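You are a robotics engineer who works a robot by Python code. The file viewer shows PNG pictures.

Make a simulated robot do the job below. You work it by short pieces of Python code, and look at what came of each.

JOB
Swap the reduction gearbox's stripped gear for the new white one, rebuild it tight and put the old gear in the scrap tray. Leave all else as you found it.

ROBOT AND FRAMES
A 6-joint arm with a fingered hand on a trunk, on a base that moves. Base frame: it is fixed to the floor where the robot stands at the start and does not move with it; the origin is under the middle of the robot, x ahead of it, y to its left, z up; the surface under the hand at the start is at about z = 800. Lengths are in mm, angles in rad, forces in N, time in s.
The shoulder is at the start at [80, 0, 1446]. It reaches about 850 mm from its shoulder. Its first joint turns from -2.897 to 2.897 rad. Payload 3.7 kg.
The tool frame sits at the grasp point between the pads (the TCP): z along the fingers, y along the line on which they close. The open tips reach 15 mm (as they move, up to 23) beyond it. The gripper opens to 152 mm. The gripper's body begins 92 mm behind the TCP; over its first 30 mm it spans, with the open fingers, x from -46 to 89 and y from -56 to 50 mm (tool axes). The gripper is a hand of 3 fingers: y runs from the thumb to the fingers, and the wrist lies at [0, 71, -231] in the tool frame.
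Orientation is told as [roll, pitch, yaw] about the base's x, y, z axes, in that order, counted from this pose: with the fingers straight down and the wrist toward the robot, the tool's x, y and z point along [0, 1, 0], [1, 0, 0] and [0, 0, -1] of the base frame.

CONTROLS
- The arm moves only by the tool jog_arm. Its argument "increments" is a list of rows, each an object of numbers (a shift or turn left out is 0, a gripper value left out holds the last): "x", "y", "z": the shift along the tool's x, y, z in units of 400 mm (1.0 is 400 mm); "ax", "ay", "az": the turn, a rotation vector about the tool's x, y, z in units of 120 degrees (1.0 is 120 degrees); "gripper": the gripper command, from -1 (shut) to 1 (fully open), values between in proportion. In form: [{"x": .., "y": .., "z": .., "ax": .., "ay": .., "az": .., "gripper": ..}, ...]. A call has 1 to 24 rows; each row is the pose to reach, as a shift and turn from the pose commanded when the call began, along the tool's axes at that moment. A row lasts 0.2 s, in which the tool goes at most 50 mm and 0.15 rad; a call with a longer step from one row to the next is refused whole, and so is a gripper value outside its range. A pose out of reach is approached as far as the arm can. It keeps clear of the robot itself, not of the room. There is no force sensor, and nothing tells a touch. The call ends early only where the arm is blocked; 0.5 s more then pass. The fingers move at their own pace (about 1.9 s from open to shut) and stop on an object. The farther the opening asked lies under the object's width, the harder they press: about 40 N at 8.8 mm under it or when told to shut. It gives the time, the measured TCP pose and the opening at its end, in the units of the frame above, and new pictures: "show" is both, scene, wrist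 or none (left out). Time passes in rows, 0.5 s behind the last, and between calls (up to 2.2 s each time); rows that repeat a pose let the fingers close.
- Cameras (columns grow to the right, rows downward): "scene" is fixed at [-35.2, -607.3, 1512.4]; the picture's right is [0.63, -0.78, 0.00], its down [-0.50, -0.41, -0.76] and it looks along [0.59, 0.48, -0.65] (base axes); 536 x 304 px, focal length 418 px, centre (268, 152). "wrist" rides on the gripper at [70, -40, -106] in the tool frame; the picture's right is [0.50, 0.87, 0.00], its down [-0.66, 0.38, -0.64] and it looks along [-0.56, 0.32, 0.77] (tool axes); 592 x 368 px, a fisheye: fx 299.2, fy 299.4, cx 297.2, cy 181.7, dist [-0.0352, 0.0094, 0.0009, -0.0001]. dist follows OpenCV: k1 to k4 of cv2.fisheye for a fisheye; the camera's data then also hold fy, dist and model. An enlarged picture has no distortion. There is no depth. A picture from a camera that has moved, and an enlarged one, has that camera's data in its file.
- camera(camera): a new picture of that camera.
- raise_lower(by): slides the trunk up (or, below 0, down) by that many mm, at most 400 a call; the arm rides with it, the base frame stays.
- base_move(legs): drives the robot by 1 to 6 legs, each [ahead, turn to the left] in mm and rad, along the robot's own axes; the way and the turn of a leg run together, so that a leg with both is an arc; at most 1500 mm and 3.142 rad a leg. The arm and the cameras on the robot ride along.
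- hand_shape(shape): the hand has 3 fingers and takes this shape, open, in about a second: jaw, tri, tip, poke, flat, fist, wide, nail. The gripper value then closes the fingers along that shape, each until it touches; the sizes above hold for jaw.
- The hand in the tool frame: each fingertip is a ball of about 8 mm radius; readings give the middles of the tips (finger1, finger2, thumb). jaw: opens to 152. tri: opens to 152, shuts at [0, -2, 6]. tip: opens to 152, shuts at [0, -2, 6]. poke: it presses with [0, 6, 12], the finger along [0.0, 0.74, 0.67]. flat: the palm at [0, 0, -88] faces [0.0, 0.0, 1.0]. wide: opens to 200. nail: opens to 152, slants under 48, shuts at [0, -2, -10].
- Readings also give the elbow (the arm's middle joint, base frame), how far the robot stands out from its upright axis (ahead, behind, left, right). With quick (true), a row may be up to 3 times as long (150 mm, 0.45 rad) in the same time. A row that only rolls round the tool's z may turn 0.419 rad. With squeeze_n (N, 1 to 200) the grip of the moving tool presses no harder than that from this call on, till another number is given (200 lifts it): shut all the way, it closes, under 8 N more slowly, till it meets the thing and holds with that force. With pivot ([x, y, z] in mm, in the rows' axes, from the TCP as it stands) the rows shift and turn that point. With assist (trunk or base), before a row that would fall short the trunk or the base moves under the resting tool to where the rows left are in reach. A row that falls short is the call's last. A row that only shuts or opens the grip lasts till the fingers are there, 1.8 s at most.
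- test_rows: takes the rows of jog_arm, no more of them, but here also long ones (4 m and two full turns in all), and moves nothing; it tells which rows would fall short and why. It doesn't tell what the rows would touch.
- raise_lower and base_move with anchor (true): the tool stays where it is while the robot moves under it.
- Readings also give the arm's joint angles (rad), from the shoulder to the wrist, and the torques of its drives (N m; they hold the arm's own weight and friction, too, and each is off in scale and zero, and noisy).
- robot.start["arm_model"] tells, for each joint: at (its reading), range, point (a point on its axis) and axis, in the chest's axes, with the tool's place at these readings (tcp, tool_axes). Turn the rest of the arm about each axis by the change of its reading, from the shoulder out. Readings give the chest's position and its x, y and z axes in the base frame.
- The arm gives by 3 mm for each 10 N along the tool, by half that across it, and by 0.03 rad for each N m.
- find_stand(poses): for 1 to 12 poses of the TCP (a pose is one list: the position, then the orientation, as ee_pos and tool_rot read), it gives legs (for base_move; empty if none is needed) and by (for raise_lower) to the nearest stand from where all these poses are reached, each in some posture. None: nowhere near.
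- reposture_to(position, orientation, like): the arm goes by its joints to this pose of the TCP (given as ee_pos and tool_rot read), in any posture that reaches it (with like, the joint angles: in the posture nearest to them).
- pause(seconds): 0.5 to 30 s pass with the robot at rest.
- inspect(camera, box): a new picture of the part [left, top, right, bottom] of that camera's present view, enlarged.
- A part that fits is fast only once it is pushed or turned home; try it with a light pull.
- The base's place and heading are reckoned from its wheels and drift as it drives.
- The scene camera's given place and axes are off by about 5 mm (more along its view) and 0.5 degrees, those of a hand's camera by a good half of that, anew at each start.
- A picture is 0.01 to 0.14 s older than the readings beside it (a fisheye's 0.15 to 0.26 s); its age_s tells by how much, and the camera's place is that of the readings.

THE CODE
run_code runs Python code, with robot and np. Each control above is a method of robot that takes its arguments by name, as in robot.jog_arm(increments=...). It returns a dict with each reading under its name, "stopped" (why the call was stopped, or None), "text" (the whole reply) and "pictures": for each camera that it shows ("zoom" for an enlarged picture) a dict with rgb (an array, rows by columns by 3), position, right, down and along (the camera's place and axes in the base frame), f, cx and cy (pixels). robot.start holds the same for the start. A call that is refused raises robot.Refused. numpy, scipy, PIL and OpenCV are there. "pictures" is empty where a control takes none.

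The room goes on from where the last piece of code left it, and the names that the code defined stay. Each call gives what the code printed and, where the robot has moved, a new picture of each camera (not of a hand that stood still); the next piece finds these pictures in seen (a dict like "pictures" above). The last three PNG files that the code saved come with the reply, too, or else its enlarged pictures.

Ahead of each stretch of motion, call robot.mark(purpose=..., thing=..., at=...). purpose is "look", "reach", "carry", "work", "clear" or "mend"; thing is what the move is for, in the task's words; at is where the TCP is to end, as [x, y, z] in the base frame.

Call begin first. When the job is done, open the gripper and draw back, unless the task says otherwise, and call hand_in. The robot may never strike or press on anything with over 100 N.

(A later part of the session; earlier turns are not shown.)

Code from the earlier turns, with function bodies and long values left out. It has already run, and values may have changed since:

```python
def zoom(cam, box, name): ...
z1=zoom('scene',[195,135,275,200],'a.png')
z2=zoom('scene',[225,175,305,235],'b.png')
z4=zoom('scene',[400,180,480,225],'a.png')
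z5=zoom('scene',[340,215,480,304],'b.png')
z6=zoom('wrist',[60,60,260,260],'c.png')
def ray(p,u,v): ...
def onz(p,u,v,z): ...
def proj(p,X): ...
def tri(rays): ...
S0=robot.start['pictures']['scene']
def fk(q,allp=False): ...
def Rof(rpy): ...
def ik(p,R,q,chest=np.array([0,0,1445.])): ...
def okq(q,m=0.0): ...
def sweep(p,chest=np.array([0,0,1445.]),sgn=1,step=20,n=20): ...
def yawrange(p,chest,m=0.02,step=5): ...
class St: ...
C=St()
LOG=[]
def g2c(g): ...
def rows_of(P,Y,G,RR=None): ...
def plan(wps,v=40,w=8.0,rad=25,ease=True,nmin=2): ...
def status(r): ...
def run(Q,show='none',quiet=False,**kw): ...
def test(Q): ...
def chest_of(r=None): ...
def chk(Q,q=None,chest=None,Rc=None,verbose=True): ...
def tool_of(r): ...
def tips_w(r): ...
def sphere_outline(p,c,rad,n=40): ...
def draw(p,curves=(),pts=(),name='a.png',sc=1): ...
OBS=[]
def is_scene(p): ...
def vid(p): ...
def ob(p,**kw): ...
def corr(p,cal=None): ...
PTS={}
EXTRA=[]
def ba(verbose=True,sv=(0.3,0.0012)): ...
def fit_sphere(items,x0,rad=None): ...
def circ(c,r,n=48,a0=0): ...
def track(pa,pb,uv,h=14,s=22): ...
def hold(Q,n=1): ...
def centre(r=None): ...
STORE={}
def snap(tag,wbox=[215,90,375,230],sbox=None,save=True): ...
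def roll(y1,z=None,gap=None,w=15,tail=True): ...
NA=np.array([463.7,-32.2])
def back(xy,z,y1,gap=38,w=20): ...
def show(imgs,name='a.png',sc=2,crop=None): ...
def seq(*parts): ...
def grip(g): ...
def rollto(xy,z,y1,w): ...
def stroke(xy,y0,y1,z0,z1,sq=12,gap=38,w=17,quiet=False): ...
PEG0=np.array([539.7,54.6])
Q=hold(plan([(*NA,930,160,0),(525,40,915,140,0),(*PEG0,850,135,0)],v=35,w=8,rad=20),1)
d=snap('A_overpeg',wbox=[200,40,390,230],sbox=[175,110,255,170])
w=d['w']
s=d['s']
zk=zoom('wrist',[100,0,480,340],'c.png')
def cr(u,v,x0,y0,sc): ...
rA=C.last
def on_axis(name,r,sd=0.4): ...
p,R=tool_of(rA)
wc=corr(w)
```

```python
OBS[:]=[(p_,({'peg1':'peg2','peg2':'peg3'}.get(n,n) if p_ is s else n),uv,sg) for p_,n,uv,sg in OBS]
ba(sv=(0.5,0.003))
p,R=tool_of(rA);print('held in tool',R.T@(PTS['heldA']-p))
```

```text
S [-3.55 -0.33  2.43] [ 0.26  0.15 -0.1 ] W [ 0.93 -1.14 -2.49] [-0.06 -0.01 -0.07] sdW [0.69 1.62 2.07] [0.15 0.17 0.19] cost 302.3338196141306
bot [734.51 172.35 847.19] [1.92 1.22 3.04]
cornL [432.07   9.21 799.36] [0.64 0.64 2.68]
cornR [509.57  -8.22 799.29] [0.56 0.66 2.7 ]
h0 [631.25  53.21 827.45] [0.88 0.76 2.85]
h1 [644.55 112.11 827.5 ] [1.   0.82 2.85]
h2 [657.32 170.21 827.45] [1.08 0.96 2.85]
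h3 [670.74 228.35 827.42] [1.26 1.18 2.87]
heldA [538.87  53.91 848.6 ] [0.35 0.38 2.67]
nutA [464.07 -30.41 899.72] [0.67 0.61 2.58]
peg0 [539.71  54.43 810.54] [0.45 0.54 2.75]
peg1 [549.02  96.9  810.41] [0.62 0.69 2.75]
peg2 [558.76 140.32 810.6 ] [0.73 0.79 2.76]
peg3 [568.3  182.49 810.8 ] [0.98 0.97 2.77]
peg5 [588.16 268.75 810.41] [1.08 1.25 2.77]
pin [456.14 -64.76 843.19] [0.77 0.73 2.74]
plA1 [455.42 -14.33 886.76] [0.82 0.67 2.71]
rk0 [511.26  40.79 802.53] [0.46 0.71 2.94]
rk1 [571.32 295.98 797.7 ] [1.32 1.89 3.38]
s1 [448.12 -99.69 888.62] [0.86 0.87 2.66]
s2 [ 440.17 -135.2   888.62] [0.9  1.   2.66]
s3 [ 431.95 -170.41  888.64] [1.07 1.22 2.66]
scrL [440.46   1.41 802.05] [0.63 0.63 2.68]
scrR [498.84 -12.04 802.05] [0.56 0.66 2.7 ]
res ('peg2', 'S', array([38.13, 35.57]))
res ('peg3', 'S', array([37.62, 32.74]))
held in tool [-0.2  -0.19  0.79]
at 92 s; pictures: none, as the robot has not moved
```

```python
OBS[:]=[(p_,({'peg2':'peg3','peg3':'peg4'}.get(n,n) if p_ is s else n),uv,sg) for p_,n,uv,sg in OBS]
ba(sv=(0.5,0.003))
p,R=tool_of(rA);print('held in tool',R.T@(PTS['heldA']-p))
off=PTS['peg0'][:2]-PTS['heldA'][:2];print('shift',off)
tgt=C.p[:2]+off*0.7
Q=hold(plan([(*tgt,834,135,0),(*tgt,824,135,0)],v=10,rad=1),1)
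r=run(Q)
d=snap('A_onpeg',wbox=[215,90,375,230],sbox=[175,110,255,170])
```

```text
S [-2.41 -0.62  2.35] [0.23 0.08 0.05] W [ 1.   -1.13 -2.29] [-0.02 -0.02 -0.07] sdW [0.69 1.61 2.05] [0.15 0.16 0.19] cost 24.04249435880012
bot [734.72 172.4  846.79] [1.91 1.21 3.02]
cornL [432.06   9.31 799.13] [0.63 0.63 2.67]
cornR [509.59  -8.16 799.05] [0.56 0.65 2.68]
h0 [631.18  53.34 827.18] [0.88 0.75 2.82]
h1 [644.57 112.14 827.23] [0.99 0.81 2.83]
h2 [657.41 170.25 827.18] [1.07 0.95 2.83]
h3 [670.89 228.42 827.14] [1.26 1.17 2.84]
heldA [538.89  53.92 848.52] [0.35 0.39 2.65]
nutA [464.03 -30.32 899.6 ] [0.67 0.6  2.57]
peg0 [539.88  54.68 809.89] [0.45 0.53 2.73]
peg1 [549.23  97.27 809.85] [0.62 0.68 2.73]
peg2 [559.08 140.16 809.87] [0.7  0.78 2.74]
peg3 [568.72 182.1  809.98] [0.84 0.9  2.74]
peg5 [588.52 269.21 809.82] [1.06 1.24 2.75]
pin [456.03 -64.62 843.2 ] [0.76 0.72 2.72]
plA1 [455.28 -14.29 886.87] [0.81 0.67 2.7 ]
rk0 [511.31  40.86 802.29] [0.46 0.71 2.93]
rk1 [570.98 295.45 798.57] [1.3  1.86 3.32]
s1 [448.08 -99.57 888.46] [0.85 0.86 2.65]
s2 [ 440.11 -135.07  888.47] [0.89 0.99 2.64]
s3 [ 431.86 -170.28  888.47] [1.06 1.21 2.64]
scrL [440.45   1.5  801.8 ] [0.62 0.63 2.67]
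scrR [498.85 -11.98 801.79] [0.56 0.65 2.68]
held in tool [-0.23 -0.2   0.88]
shift [0.99 0.76]
t 93.3 pos [541.7, 54.7, 826.5] rot [  0.17   0.   134.82] gap 23.0 stopped None | err [ 1.31 -0.43  2.5 ]
  tips [[16.1, 9.0, 6.8], [-15.8, 9.2, 5.4], [-0.2, -17.7, 4.9]] q [-0.25, 0.553, 0.0, 0.545, -0.803, -0.876, -1.644] tq [-2.03, 12.09, -1.16, 3.97, -0.08, -0.07, 0.28] chest [-1.8, -1.1, 1478.9]
at 93 s; pictures: scene, wrist, a.png, b.png
```

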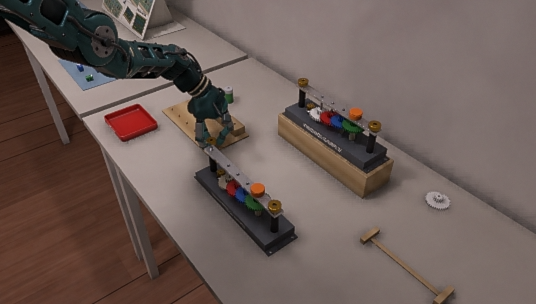

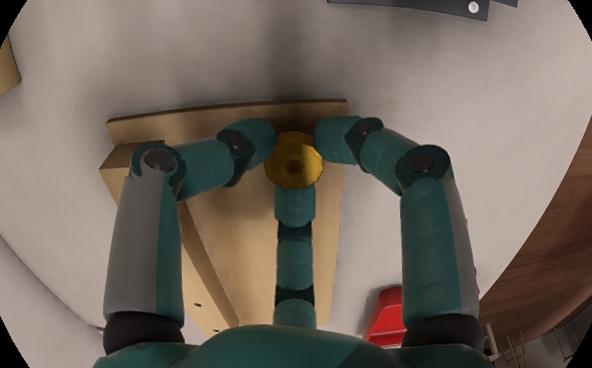

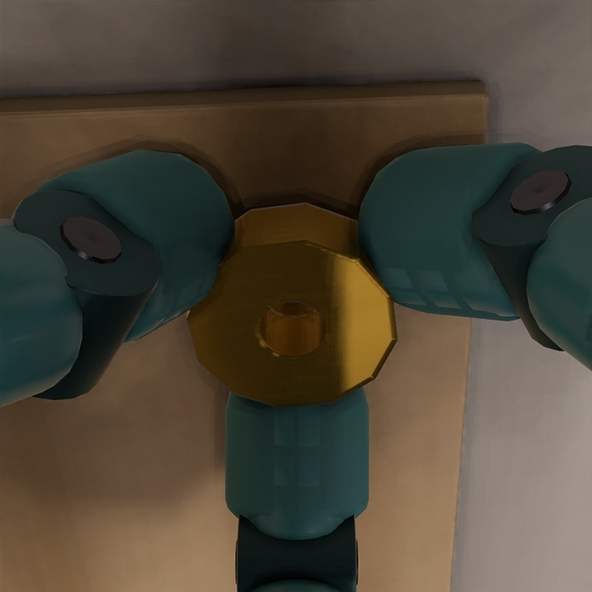

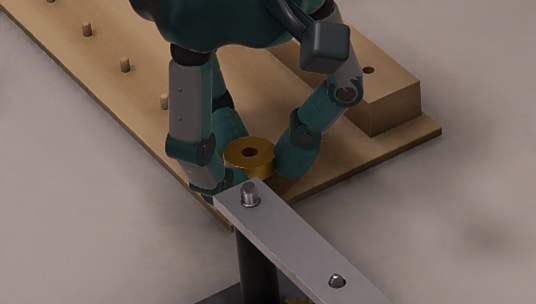

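```python
r=run([[*tgt,822,135,0]]*2)
d=snap('A_onpeg2',wbox=[215,90,375,230],sbox=[175,110,255,170],save=False)
show([STORE['A_onpeg']['w'],d['w']],'a.png',1.3);show([STORE['A_onpeg']['s'],d['s']],'b.png',4,(170,100,330,220))
```

```text
t 94.2 pos [542.0, 54.7, 826.2] rot [  0.06   0.11 134.93] gap 23.4 stopped None | err [ 1.61 -0.43  4.2 ]
  tips [[16.1, 9.0, 6.8], [-15.8, 9.2, 5.4], [-0.2, -17.7, 4.9]] q [-0.25, 0.559, 0.0, 0.527, -0.813, -0.867, -1.63] tq [-1.89, 11.66, -1.35, 4.14, -0.06, 0.16, 0.37] chest [-1.7, -0.5, 1478.4]
at 94 s; pictures: scene, wrist, a.png, b.png
```

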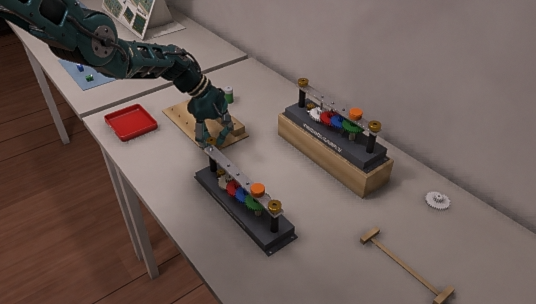

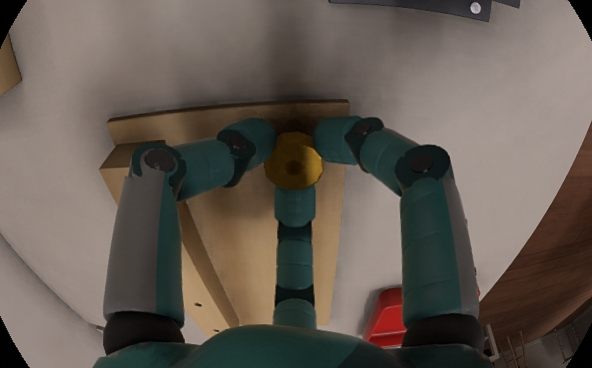

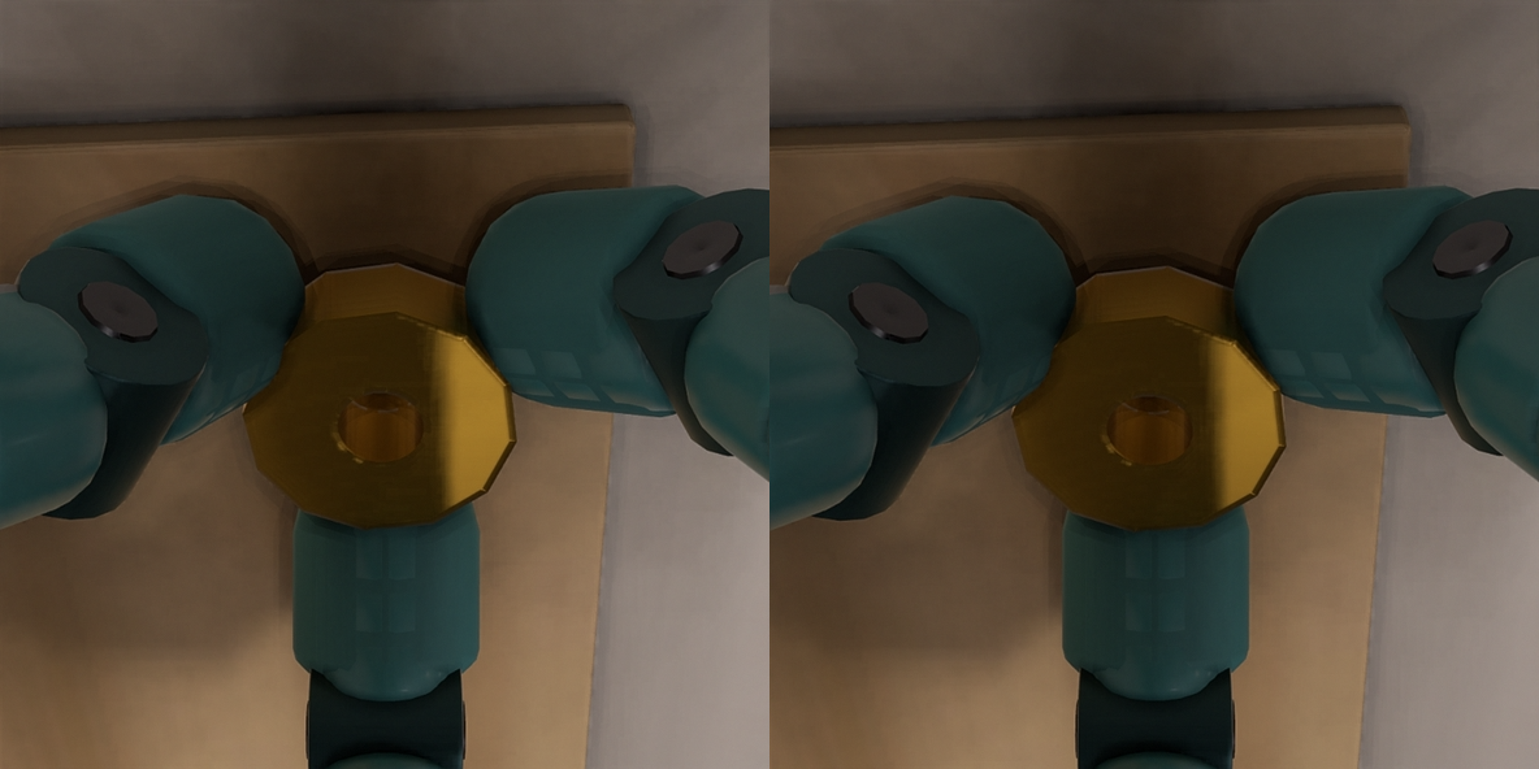

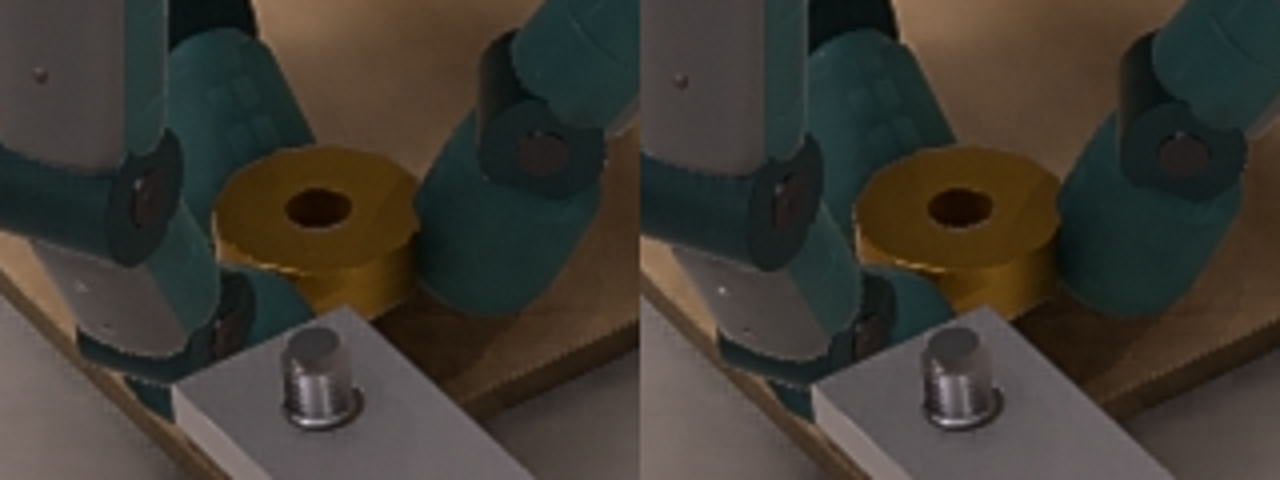

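```python
for l in LOG[-5:]:
    p,R=fk(np.array(l['joint angles']));print(p+np.array(l['chest position']),l['ee_pos'],l['joint torques'])
w2=d['w'];s2=d['s']
print('nut',tri([ray(corr(w2),292,330),ray(corr(s2),*cr(960-640,208,170,100,4))]))
# board corner against the hand
print('rk0 seen',onz(corr(w2),*cr(1410-770,125,0,0,1.3),802.3),PTS['rk0'])
p,R=tool_of(C.last)
x,e=fit_sphere([(w2,1.3,[(185,196),(225,197),(265,215),(290,245),(305,290),(300,320)]),(s2,4,[(680+418,400+205),(680+415,400+255),(680+430,400+290),(680+455,400+312),(680+490,400+315),(680+525,400+298)])],[557,38,815]);print(x,e,R.T@(x[:3]-p))
zm=zoom('scene',[185,125,240,155],'a.png');zn=zoom('wrist',[265,135,325,195],'b.png')
```

```text
[464.81 -32.5  910.69] [465.4, -32.0, 910.8] [-1.76, 8.34, -0.96, 7.59, -0.06, 0.35, 0.15]
[464.75 -32.18 912.74] [464.1, -31.7, 912.8] [-1.53, 8.37, -1.52, 6.57, 0.0, 0.53, 0.33]
[540.46  55.45 849.93] [538.6, 53.9, 849.4] [-2.54, 13.74, -1.31, 5.6, -0.34, 0.09, 0.27]
[540.86  54.24 825.93] [541.7, 54.7, 826.5] [-2.03, 12.09, -1.16, 3.97, -0.08, -0.07, 0.28]
[541.27  54.6  824.24] [542.0, 54.7, 826.2] [-1.89, 11.66, -1.35, 4.14, -0.06, 0.16, 0.37]
nut (array([542.37,  55.32, 823.72]), [0.5398681403371535, 0.5398681403371455])
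rk0 seen [511.03  39.65 802.3 ] [511.31  40.86 802.29]
[555.54  38.68 818.99   9.83] 0.40188538828538206 [  1.72 -20.89   7.26]
at 94 s; pictures: a.png, b.png
```

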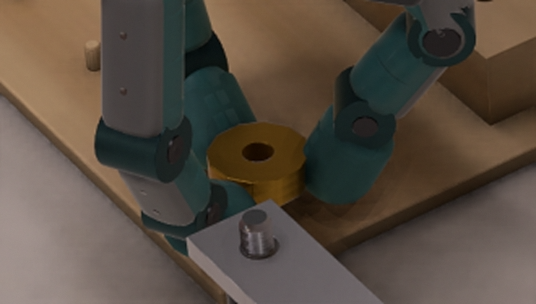

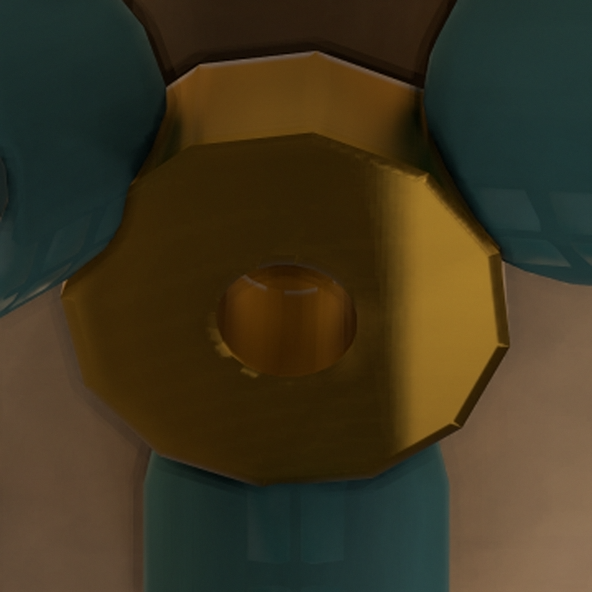

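```python
tgt=np.array([538.4,54.7])
robot.mark(purpose='carry',thing='left thumb nut onto its peg',at=[*tgt,820])
r=run([[539.6,54.9,826.5,135,0],[*tgt,826.5,135,0],[*tgt,823,135,0],[*tgt,820,135,0],[*tgt,820,135,0]])
d=snap('A_onpeg3',wbox=[215,90,375,230],sbox=[175,110,255,170],save=True)
```

```text
t 95.7 pos [538.4, 54.3, 821.1] rot [  0.17   0.   134.82] gap 23.5 stopped None | err [ 0.  -0.4  1.1]
  tips [[16.1, 9.0, 6.8], [-16.4, 9.4, 6.4], [-0.4, -18.9, 4.9]] q [-0.251, 0.552, 0.0, 0.527, -0.817, -0.864, -1.623] tq [-2.31, 13.59, -0.98, 4.59, -0.21, 0.04, 0.37] chest [-0.8, -0.3, 1479.1]
at 96 s; pictures: scene, wrist, a.png, b.png
```

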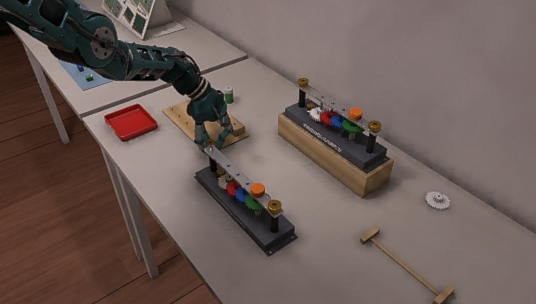

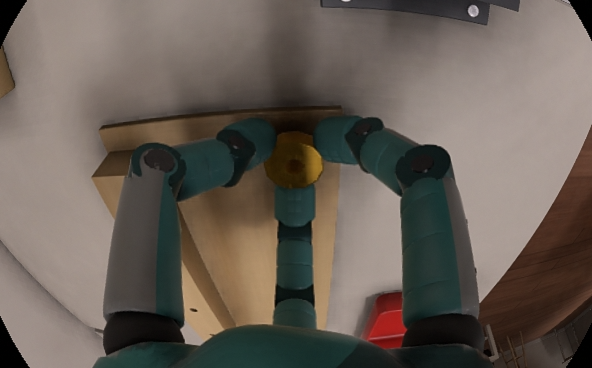

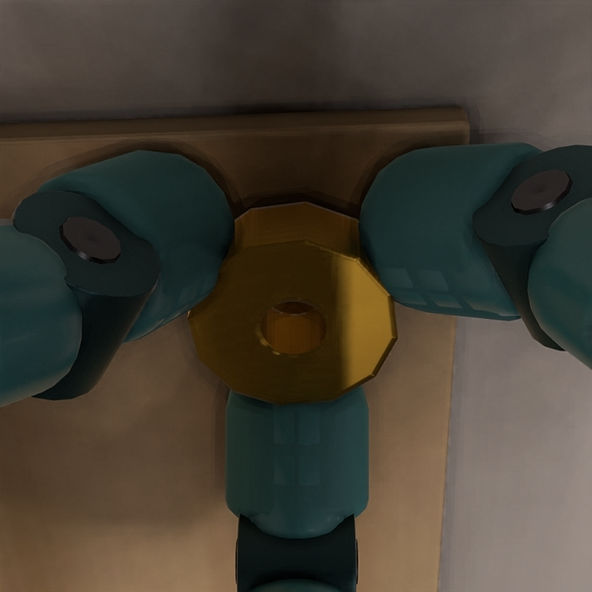

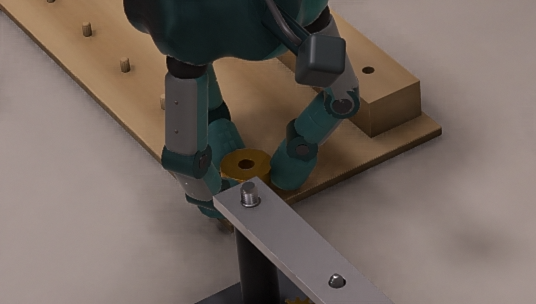

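```python
NUTA_PARK=dict(xy=tgt.copy(),z=820,yaw=135)
robot.mark(purpose='clear',thing='left thumb nut',at=[*tgt,850])
r=run(grip(40),quiet=True)
KN=np.array([423.8,-207.0])
Q=hold(plan([(*tgt,860,135,42),(520,0,935,128,46),(440,-170,945,110,48),(*KN,938,107,48)],v=42,w=8,rad=30),2)
print(chk(Q,verbose=False)[0],len(Q))
robot.mark(purpose='reach',thing='orange output knob',at=[*KN,938])
r=run(Q)
d=snap('K_over',wbox=[190,0,410,220],sbox=[220,150,300,230])
zo=zoom('scene',[175,110,255,170],'c.png')
```

```text
True 12
t 99.8 pos [424.6, -205.9, 937.4] rot [  0.     0.   106.97] gap 47.4 stopped None | err [ 0.8  1.1 -0.6]
  tips [[27.6, 17.0, 6.1], [-28.3, 15.6, 5.9], [-0.4, -31.7, 6.1]] q [0.407, 0.162, 0.0, 1.618, -0.531, -1.321, -2.262] tq [-2.02, 10.69, -1.12, 6.24, -0.21, 0.21, 0.24] chest [0.2, -0.2, 1477.8]
at 100 s; pictures: scene, wrist, a.png, b.png, c.png
```

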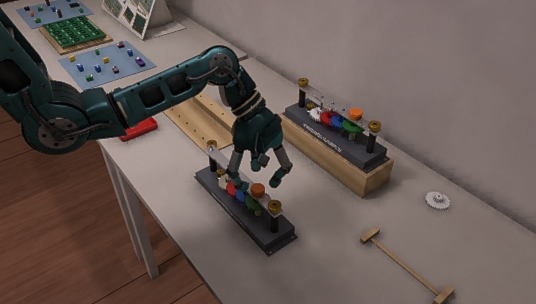

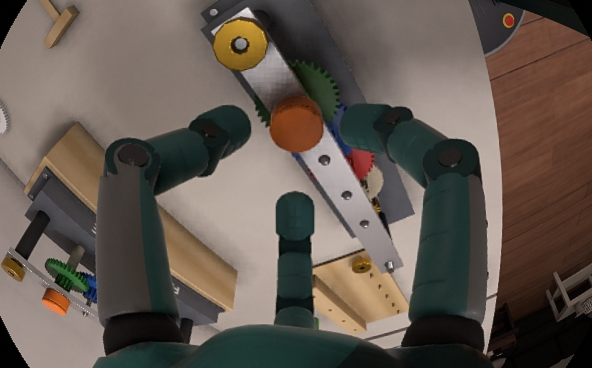

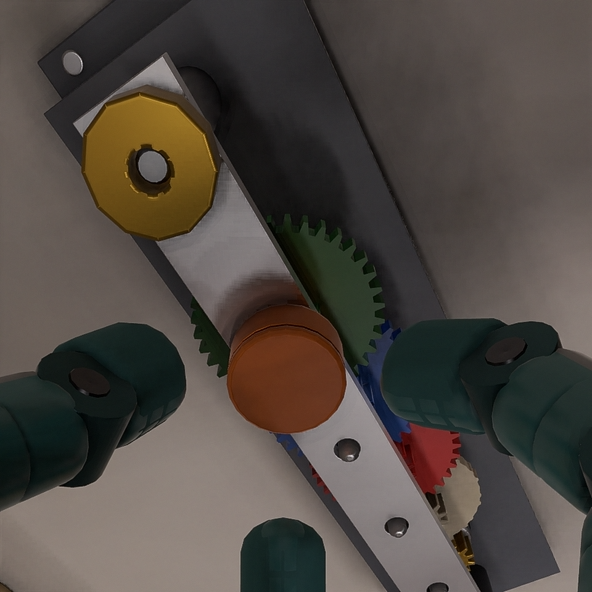

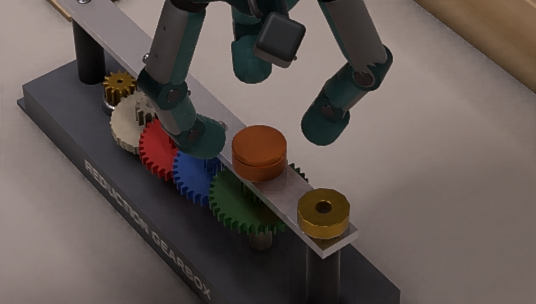

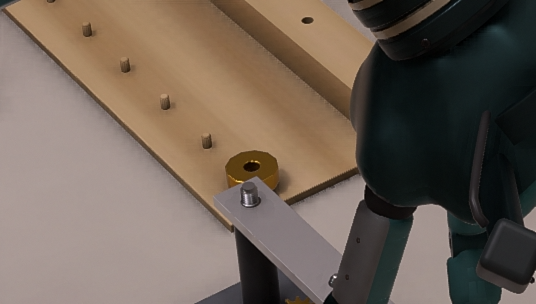

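```python
w=d['w'];s=d['s']
zp=zoom('wrist',[300,140,420,290],'c.png')
show([w],'a.png',2);zq=zoom('wrist',[0,0,130,150],'b.png')
```

```text
at 100 s; pictures: c.png, a.png, b.png
```

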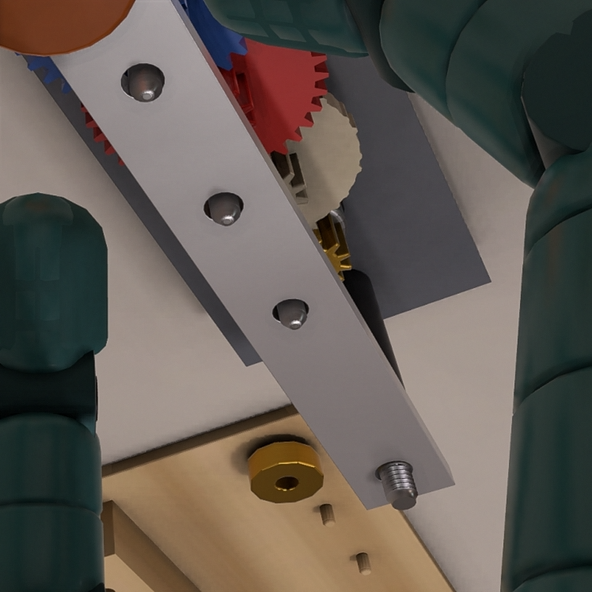

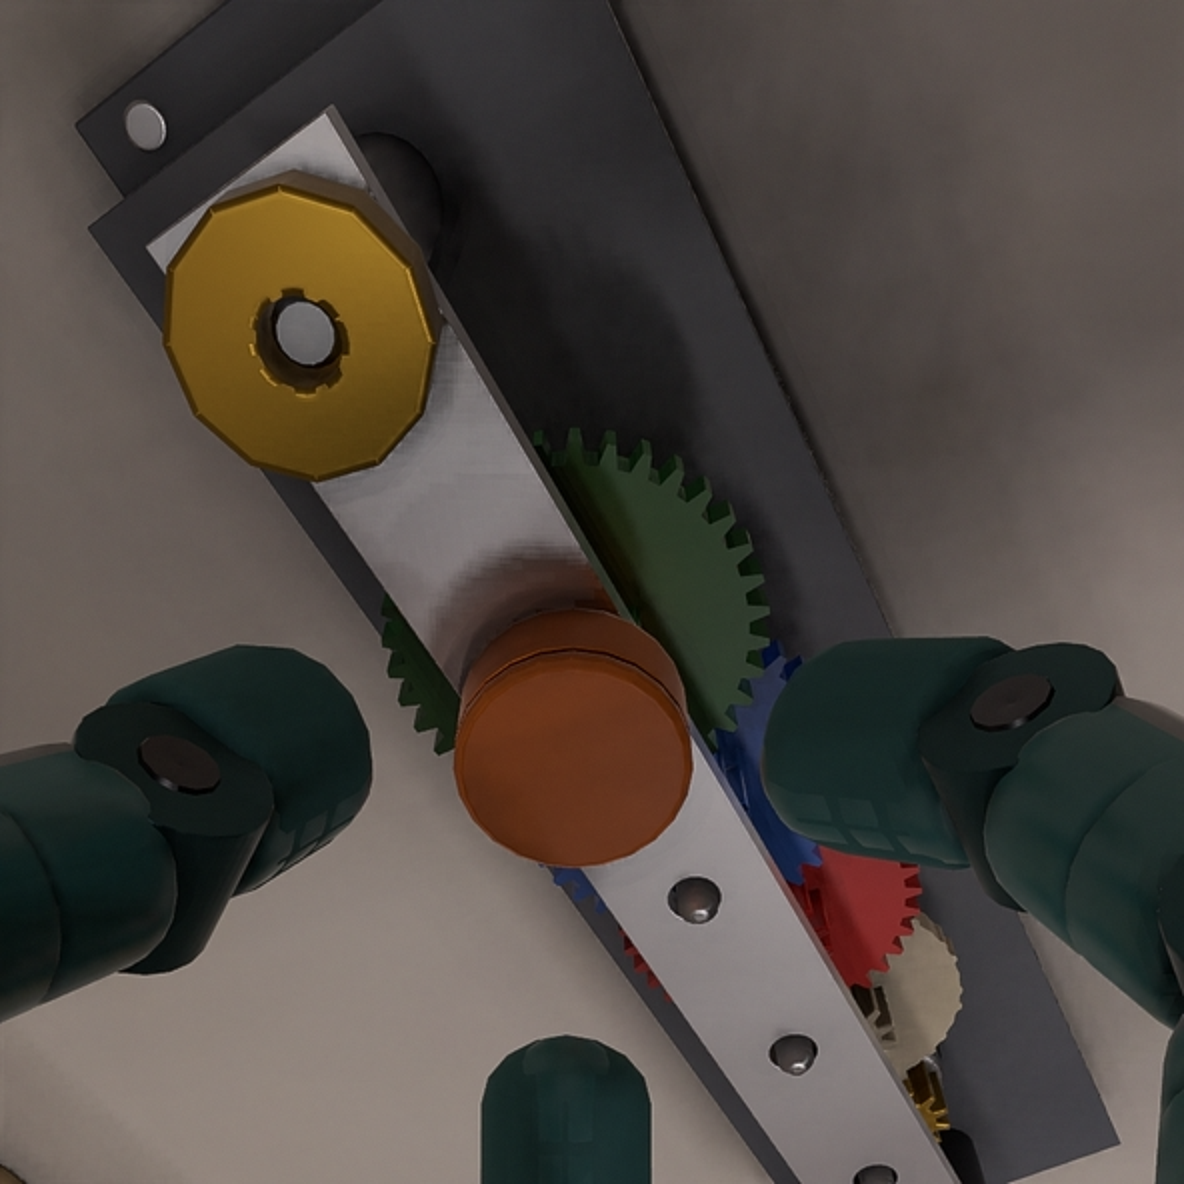

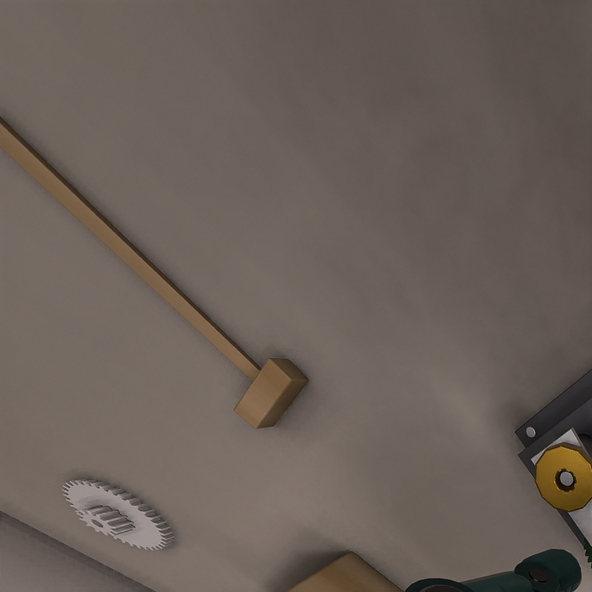

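```python
ob(w,nutB=cr(299,340,0,0,2),knob=cr(573,760,0,0,2),plB1=cr(327,112,0,0,2),plB2=cr(146,249,0,0,2),baseB2=cr(88,230,0,0,2),baseA1=cr(1120,1143,0,0,2))
ob(s,nutB=(323,207),knob=(259,145),plB1=(324,254,1.5),plB2=(358,227,1.5),baseB2=(400,291,1.5),baseA1=(24,86,1.5))
ob(z2,nutB=(316,149),knob=(231,64),plB1=(317,211,1.5),plB2=(361,178,1.5),baseB2=(418,260,1.5))
ob(z1,baseA1=(83,175,1.5))
ob(zp,s3=(147,96,2),s2=(227,221,2),s1=(295,325,2),studA=(404,503,1.5),peg1=(328,524),peg2=(366,571),baseA1=(491,281),parkA=(287,483))
ob(zo,studA=(248.5,186),parkA=(252,165.5),peg1=(206,137),peg2=(165,97),peg3=(125,60))
ob(zq,white=(98,524,2),H1a=(234,410,1.5),H1b=(259,428,1.5),H1c=(270,359,1.5),H1d=(295,380,1.5))
ob(z4,white=(262,111))
ob(z5,H1a=(152,39,1.5),H1b=(165,50,1.5),H1c=(97,79,1.5),H1d=(110,91,1.5))
ba(sv=(0.5,0.003))
wc=corr(w)
print([np.round(np.linalg.norm(onz(wc,*cr(*uv,0,0,2),PTS['knob'][2]-1)-PTS['knob']),1) for uv in [(454,765),(692,757),(575,866)]])
```

```text
S [-2.37 -2.04  7.7 ] [ 0.22  0.03 -0.14] W [ 1.09 -0.95 -1.77] [-0.04  0.02 -0.2 ] sdW [0.65 1.56 1.97] [0.13 0.14 0.16] cost 37.26852793544512
H1a [ 555.79 -417.85  821.23] [2.16 1.74 3.42]
H1b [ 576.01 -421.6   796.01] [2.33 1.77 3.6 ]
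H1c [ 508.85 -406.81  821.46] [1.81 1.64 3.31]
H1d [ 525.86 -410.43  795.77] [1.99 1.69 3.52]
baseA1 [429.64  -3.33 823.71] [0.78 1.79 3.04]
baseB2 [ 447.42 -285.6   823.07] [1.19 0.98 3.2 ]
bot [732.91 172.39 847.66] [1.74 1.11 2.84]
cornL [432.68   9.29 799.77] [0.58 0.61 2.53]
cornR [509.9   -7.84 799.7 ] [0.52 0.62 2.55]
h0 [630.69  53.84 827.96] [0.79 0.7  2.64]
h1 [643.77 112.32 828.01] [0.91 0.76 2.65]
h2 [656.31 170.11 827.95] [0.96 0.88 2.65]
h3 [669.48 227.95 827.91] [1.11 1.05 2.66]
heldA [538.8   53.95 849.12] [0.34 0.38 2.54]
knob [ 422.6  -206.37  906.38] [1.11 1.12 3.07]
nutA [464.5  -29.98 900.01] [0.61 0.56 2.46]
nutB [ 412.28 -257.96  901.15] [0.91 0.88 2.76]
parkA [541.06  54.43 816.26] [1.65 2.4  3.21]
peg0 [539.87  54.82 810.52] [0.43 0.52 2.58]
peg1 [549.12  97.27 810.48] [0.58 0.66 2.58]
peg2 [558.58 139.87 810.49] [0.64 0.74 2.59]
peg3 [568.19 181.75 810.62] [0.77 0.84 2.59]
peg5 [587.66 268.42 810.44] [0.97 1.13 2.6 ]
pin [456.59 -64.17 844.13] [0.67 0.65 2.54]
plA1 [455.66 -14.1  887.47] [0.77 0.64 2.58]
plB1 [ 398.73 -268.98  884.76] [0.91 0.93 2.82]
plB2 [ 421.01 -273.96  888.73] [0.99 0.92 2.87]
rk0 [511.46  40.95 802.95] [0.44 0.7  2.79]
rk1 [570.33 294.76 798.85] [1.24 1.76 3.16]
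s1 [448.56 -98.7  890.35] [0.64 0.74 2.45]
s2 [ 440.8  -133.74  890.39] [0.67 0.77 2.45]
s3 [ 432.89 -168.42  890.45] [0.74 0.84 2.45]
scrL [441.07   1.54 802.43] [0.56 0.6  2.54]
scrR [499.23 -11.68 802.44] [0.52 0.63 2.55]
studA [464.4  -29.66 895.51] [1.01 1.63 2.79]
white [ 734.55 -485.64  813.96] [3.21 2.16 3.68]
res ('s2', 'S', array([-0.43, -2.67]))
res ('s3', 'S', array([-0.44, -3.23]))
[np.float64(14.6), np.float64(14.2), np.float64(16.0)]
at 100 s; pictures: none, as the robot has not moved
```

```python
KN=np.array([424.0,-205.2])
robot.mark(purpose='reach',thing='orange output knob',at=[*KN,906])
Q=seq(lambda:hold(plan([(*KN,918,107,46),(*KN,906,107,44)],v=12,rad=2),1),lambda:grip(0))
r=run(Q,squeeze_n=30);print(centre())
d=snap('K_grip',sbox=[225,165,295,215])
```

```text
t 102.3 pos [425.4, -206.4, 905.8] rot [  0.     0.   106.97] gap 25.3 stopped None | err [ 1.4 -1.2 -0.2]
  tips [[16.4, 10.2, 4.3], [-14.8, 9.3, 5.3], [0.0, -20.9, 6.1]] q [0.401, 0.155, 0.0, 1.506, -0.552, -1.222, -2.194] tq [-2.85, 10.0, -1.28, 6.07, -0.32, 0.25, 0.31] chest [-0.4, -0.2, 1478.1]
(array([ 424.79, -208.28]), np.float64(19.312256066894008), array([901.5, 900.5, 899.7]))
at 102 s; pictures: scene, wrist, a.png, b.png
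```

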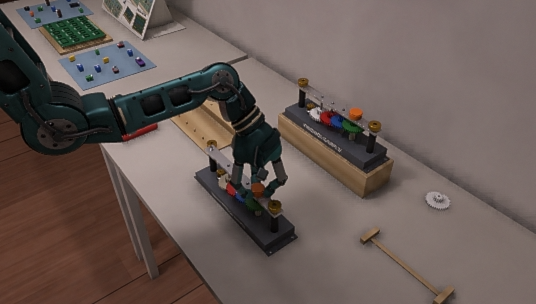

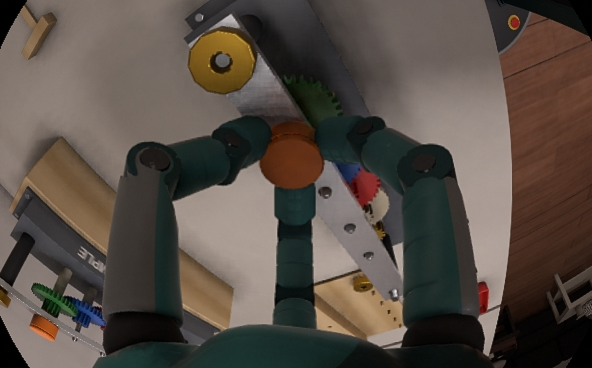

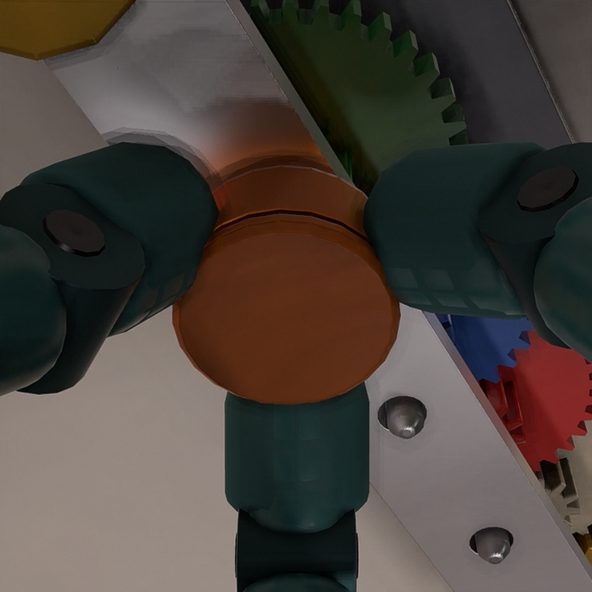

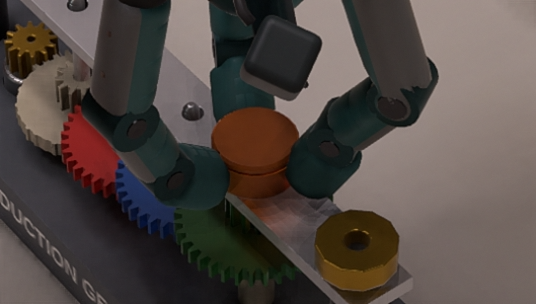

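```python
KN=np.array([425.0,-206.5])
robot.mark(purpose='work',thing='orange output knob: pull off',at=[*KN,916])
r=run([[*KN,z,107,0] for z in (907.5,909.5,911.5,913.5,915,915)]);print(centre())
d=snap('K_pull',sbox=[225,165,295,215])
```

```text
t 104.0 pos [425.3, -206.8, 915.8] rot [  0.     0.   106.97] gap 25.3 stopped None | err [ 0.3 -0.3  0.8]
  tips [[15.7, 9.6, 4.4], [-14.8, 9.3, 5.3], [0.0, -20.9, 6.1]] q [0.403, 0.161, 0.0, 1.536, -0.545, -1.25, -2.215] tq [-2.18, 10.27, -1.34, 5.75, -0.35, 0.37, 0.31] chest [-0.5, -0.0, 1478.2]
(array([ 425.32, -208.78]), np.float64(19.010020192743635), array([911.4, 910.5, 909.7]))
at 104 s; pictures: scene, wrist, a.png, b.png
```

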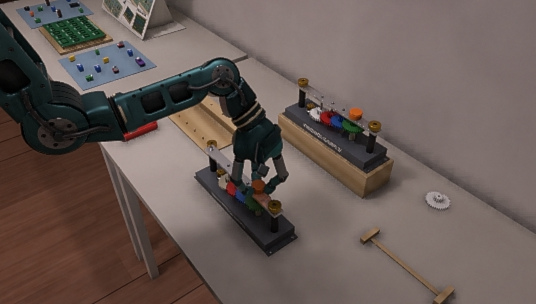

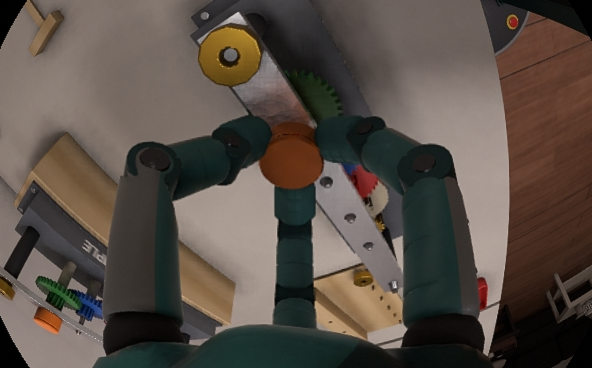

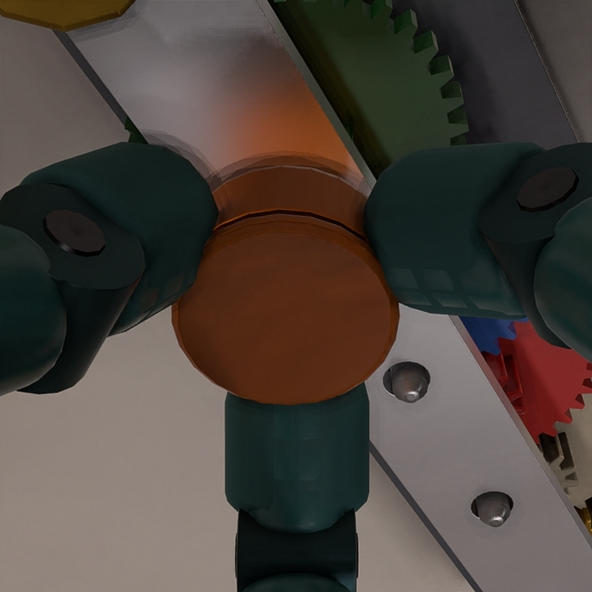

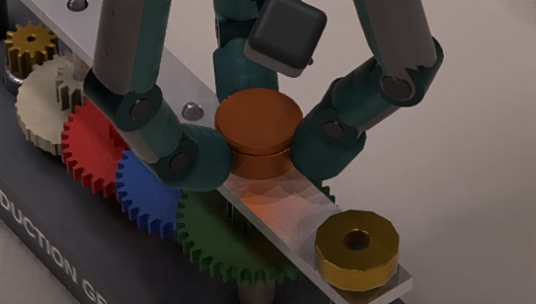

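```python
robot.mark(purpose='carry',thing='orange output knob',at=[*KN,945])
r=run([[*KN,z,107,0] for z in (922,934,943,945,945)]);print(centre())
d=snap('K_up',wbox=[190,0,410,220],sbox=[225,155,295,215])
```

```text
t 105.5 pos [424.9, -206.2, 945.8] rot [ -0.11   0.   106.97] gap 25.3 stopped None | err [-0.1  0.3  0.8]
  tips [[15.7, 9.6, 4.4], [-14.8, 9.3, 5.3], [0.0, -20.9, 6.1]] q [0.405, 0.162, 0.0, 1.646, -0.527, -1.346, -2.276] tq [-2.57, 10.44, -1.07, 5.86, -0.35, 0.29, 0.24] chest [-0.5, -0.0, 1478.2]
(array([ 424.93, -208.18]), np.float64(19.010484428690884), array([941.37, 940.53, 939.7 ]))
at 105 s; pictures: scene, wrist, a.png, b.png
```

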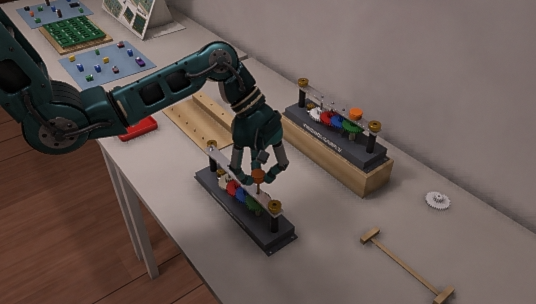

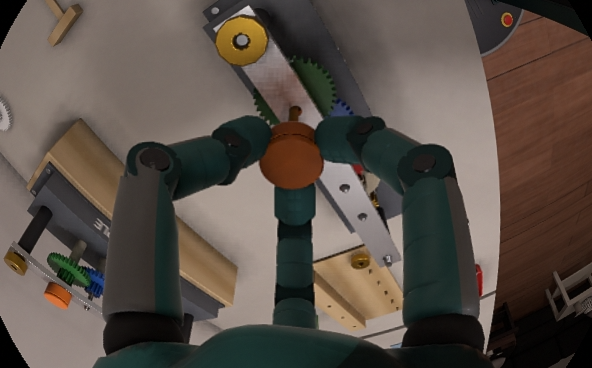

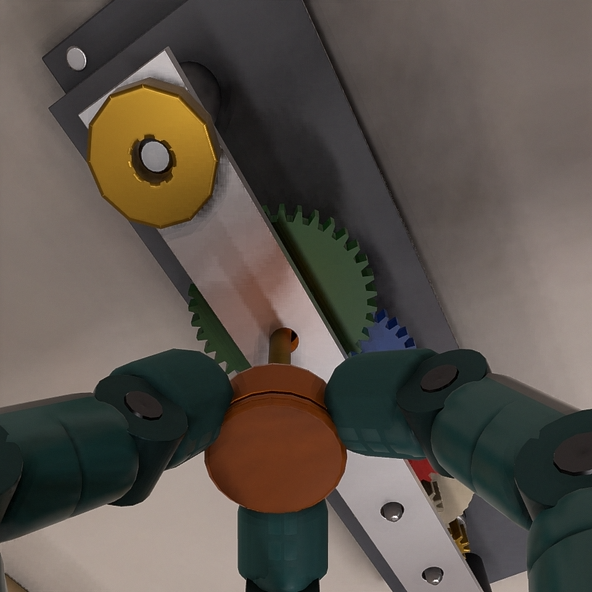

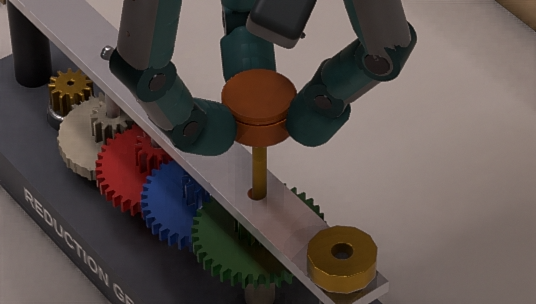

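```python
KN2=np.array([424.2,-205.8])
robot.mark(purpose='carry',thing='orange output knob with its shaft',at=[*KN2,985])
r=run([[*KN2,z,107,0] for z in (950,962,974,983,985,985)]);print(centre())
d=snap('K_up2',wbox=[210,10,380,180],sbox=[220,135,300,215])
```

```text
t 107.2 pos [425.2, -206.8, 985.1] rot [ -0.11   0.   106.97] gap 25.8 stopped None | err [ 1.  -1.   0.1]
  tips [[17.1, 10.1, 4.1], [-14.8, 9.3, 5.3], [-0.3, -21.2, 4.6]] q [0.403, 0.183, 0.0, 1.773, -0.517, -1.473, -2.349] tq [-2.58, 10.25, -1.57, 5.89, -0.31, 0.37, 0.28] chest [-0.4, -0.0, 1478.2]
(array([ 424.33, -208.82]), np.float64(19.599294176922207), array([980.97, 979.83, 980.5 ]))
at 107 s; pictures: scene, wrist, a.png, b.png
```

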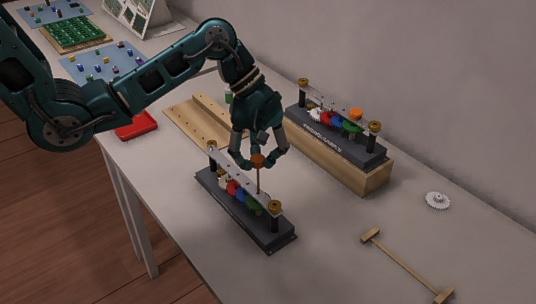

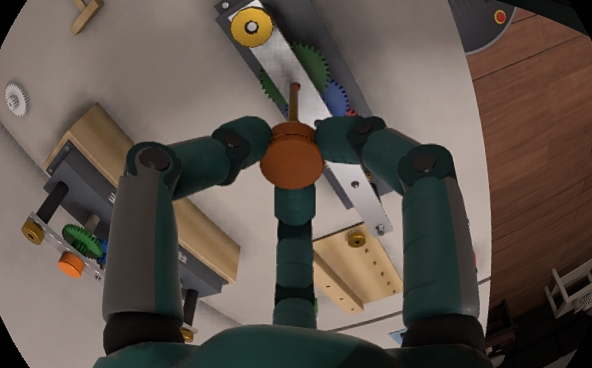

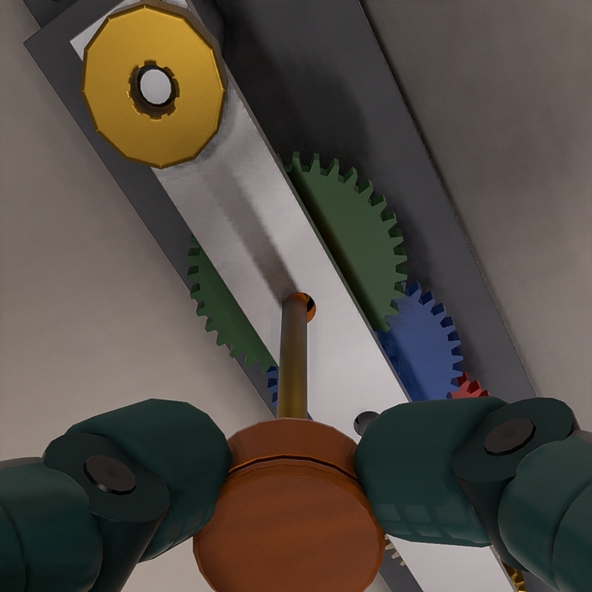

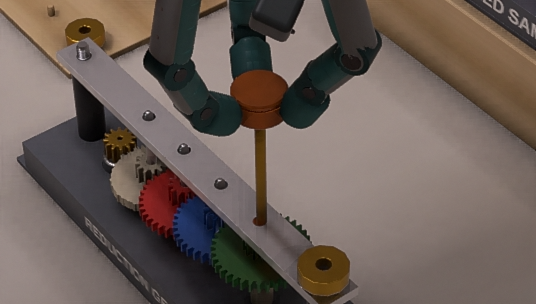

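```python
zr=zoom('wrist',[0,150,260,368],'a.png')
Wc=corr(seen['wrist']);Sc=corr(S0)
print('sample nutB',tri([ray(Wc,32,233),ray(Sc,374.5,125)]),'knob',tri([ray(Wc,69,267),ray(Sc,356,112)]))
for z in (950,960,970): print(z,onz(Sc,303,81.5,z))
for uv in [(279,136),(364,197),(391,180)]: print('block foot',onz(Sc,*uv,799))
for uv in [(278,115),(364,175),(393,160)]: print('block top',onz(Sc,*uv,860))
Q=hold(plan([(*KN2,1003,107,0),(520,-85,1000,135,0),(630.7,53.8,945,165,0)],v=40,w=8,rad=30),2)
chk(Q);chk([[630.7,53.8,905,165,0]])
```

```text
sample nutB (array([ 681.74, -320.27,  968.63]), [1.0315367646895466, 1.0315367646896476]) knob (array([ 695.37, -266.54,  971.24]), [1.6434923600753673, 1.6434923600752134])
950 [760.47 -74.93 950.  ]
960 [746.31 -84.34 960.  ]
970 [732.15 -93.75 970.  ]
block foot [694.31 -51.3  799.  ]
block foot [ 637.72 -347.81  799.  ]
block foot [ 730.17 -370.62  799.  ]
block top [702.63 -39.9  860.  ]
block top [ 640.94 -335.64  860.  ]
block top [ 729.93 -363.1   860.  ]
[ 430.9  -197.35 1001.46  108.96    0.  ] [ 0.38  0.2   1.82 -0.51 -1.52 -2.39] OK
[ 455.2  -166.71 1002.03  116.06    0.  ] [ 0.29  0.22  1.79 -0.49 -1.5  -2.41] OK
[ 479.53 -136.03 1001.27  123.17    0.  ] [ 0.21  0.24  1.75 -0.47 -1.47 -2.44] OK
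[ 503.86 -105.36 1000.44  130.28    0.  ] [ 0.13  0.28  1.7  -0.45 -1.43 -2.47] OK
[527.98 -75.01 995.36 137.13   0.  ] [ 0.07  0.32  1.62 -0.43 -1.38 -2.5 ] OK
[551.4  -45.62 984.4  143.51   0.  ] [ 0.01  0.36  1.5  -0.4  -1.29 -2.52] OK
[574.73 -16.38 972.81 149.83   0.  ] [-0.04  0.42  1.37 -0.38 -1.2  -2.54] OK
[598.05  12.86 961.22 156.15   0.  ] [-0.09  0.49  1.21 -0.36 -1.09 -2.57] OK
[621.37  42.1  949.64 162.47   0.  ] [-0.13  0.58  1.   -0.34 -0.96 -2.6 ] OK
[630.7  53.8 945.  165.    0. ] [-0.15  0.63  0.9  -0.33 -0.9  -2.61] OK
[630.7  53.8 945.  165.    0. ] [-0.15  0.63  0.9  -0.33 -0.9  -2.61] OK
[630.7  53.8 945.  165.    0. ] [-0.15  0.63  0.9  -0.33 -0.9  -2.61] OK
[630.7  53.8 905.  165.    0. ] [-0.15  0.69  0.62 -0.41 -0.69 -2.5 ] OK
at 107 s; pictures: a.png
```

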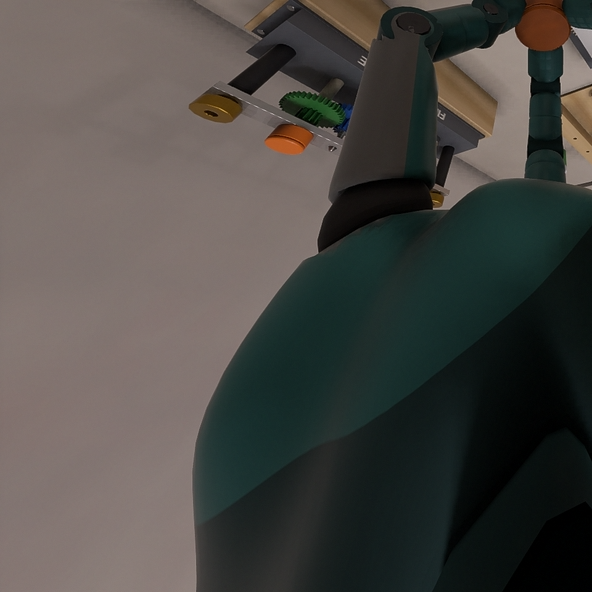

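```python
H0=np.array([630.2,54.5])
Q=hold(plan([(*KN2,1005,107,0),(520,-85,1000,135,0),(*H0,955,163,0),(*H0,938,165,0)],v=40,w=8,rad=22),2)
robot.mark(purpose='carry',thing='orange output knob with its shaft to the parts board',at=[*H0,910])
r=run(Q)
d=snap('K_overhole',wbox=[240,40,350,200],sbox=[205,85,275,145])
```

```text
t 110.3 pos [631.7, 55.1, 937.4] rot [ -0.06   0.11 164.78] gap 25.8 stopped None | err [ 1.5  0.6 -0.6]
  tips [[15.7, 8.3, 5.7], [-14.8, 9.3, 5.3], [0.5, -20.2, 6.0]] q [-0.15, 0.632, 0.0, 0.859, -0.347, -0.866, -2.585] tq [-2.8, 16.01, -1.2, 6.28, -0.09, 0.38, 0.29] chest [0.4, -0.2, 1479.1]
at 110 s; pictures: scene, wrist, a.png, b.png
```

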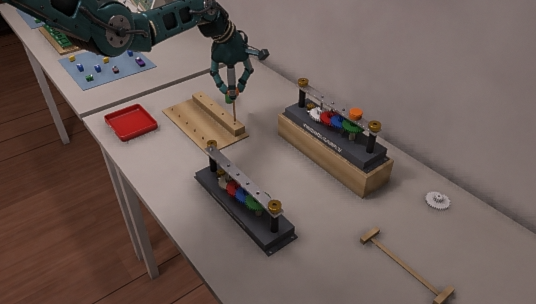

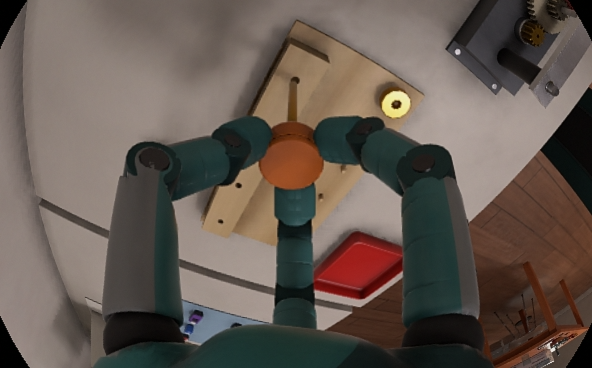

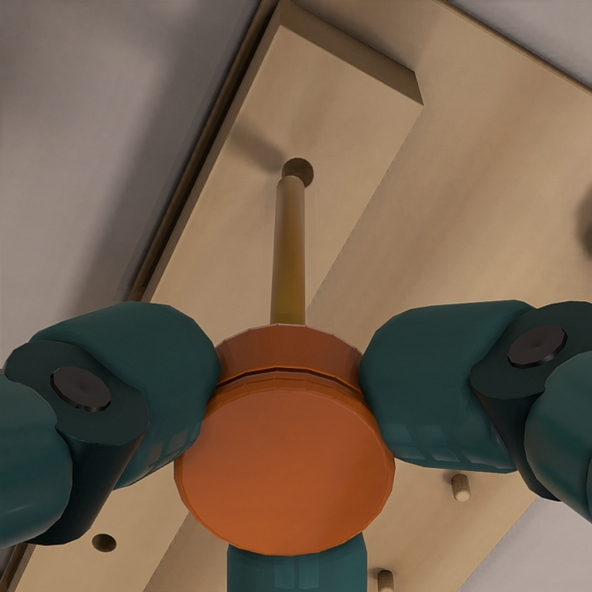

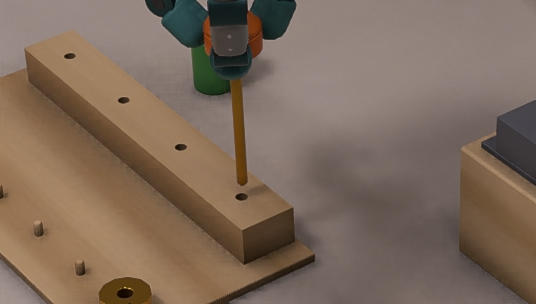

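```python
w=d['w'];s=d['s']
show([w],'a.png',6,(240,130,350,240));show([s],'b.png',6,(190,130,300,230))
```

```text
at 110 s; pictures: a.png, b.png
```

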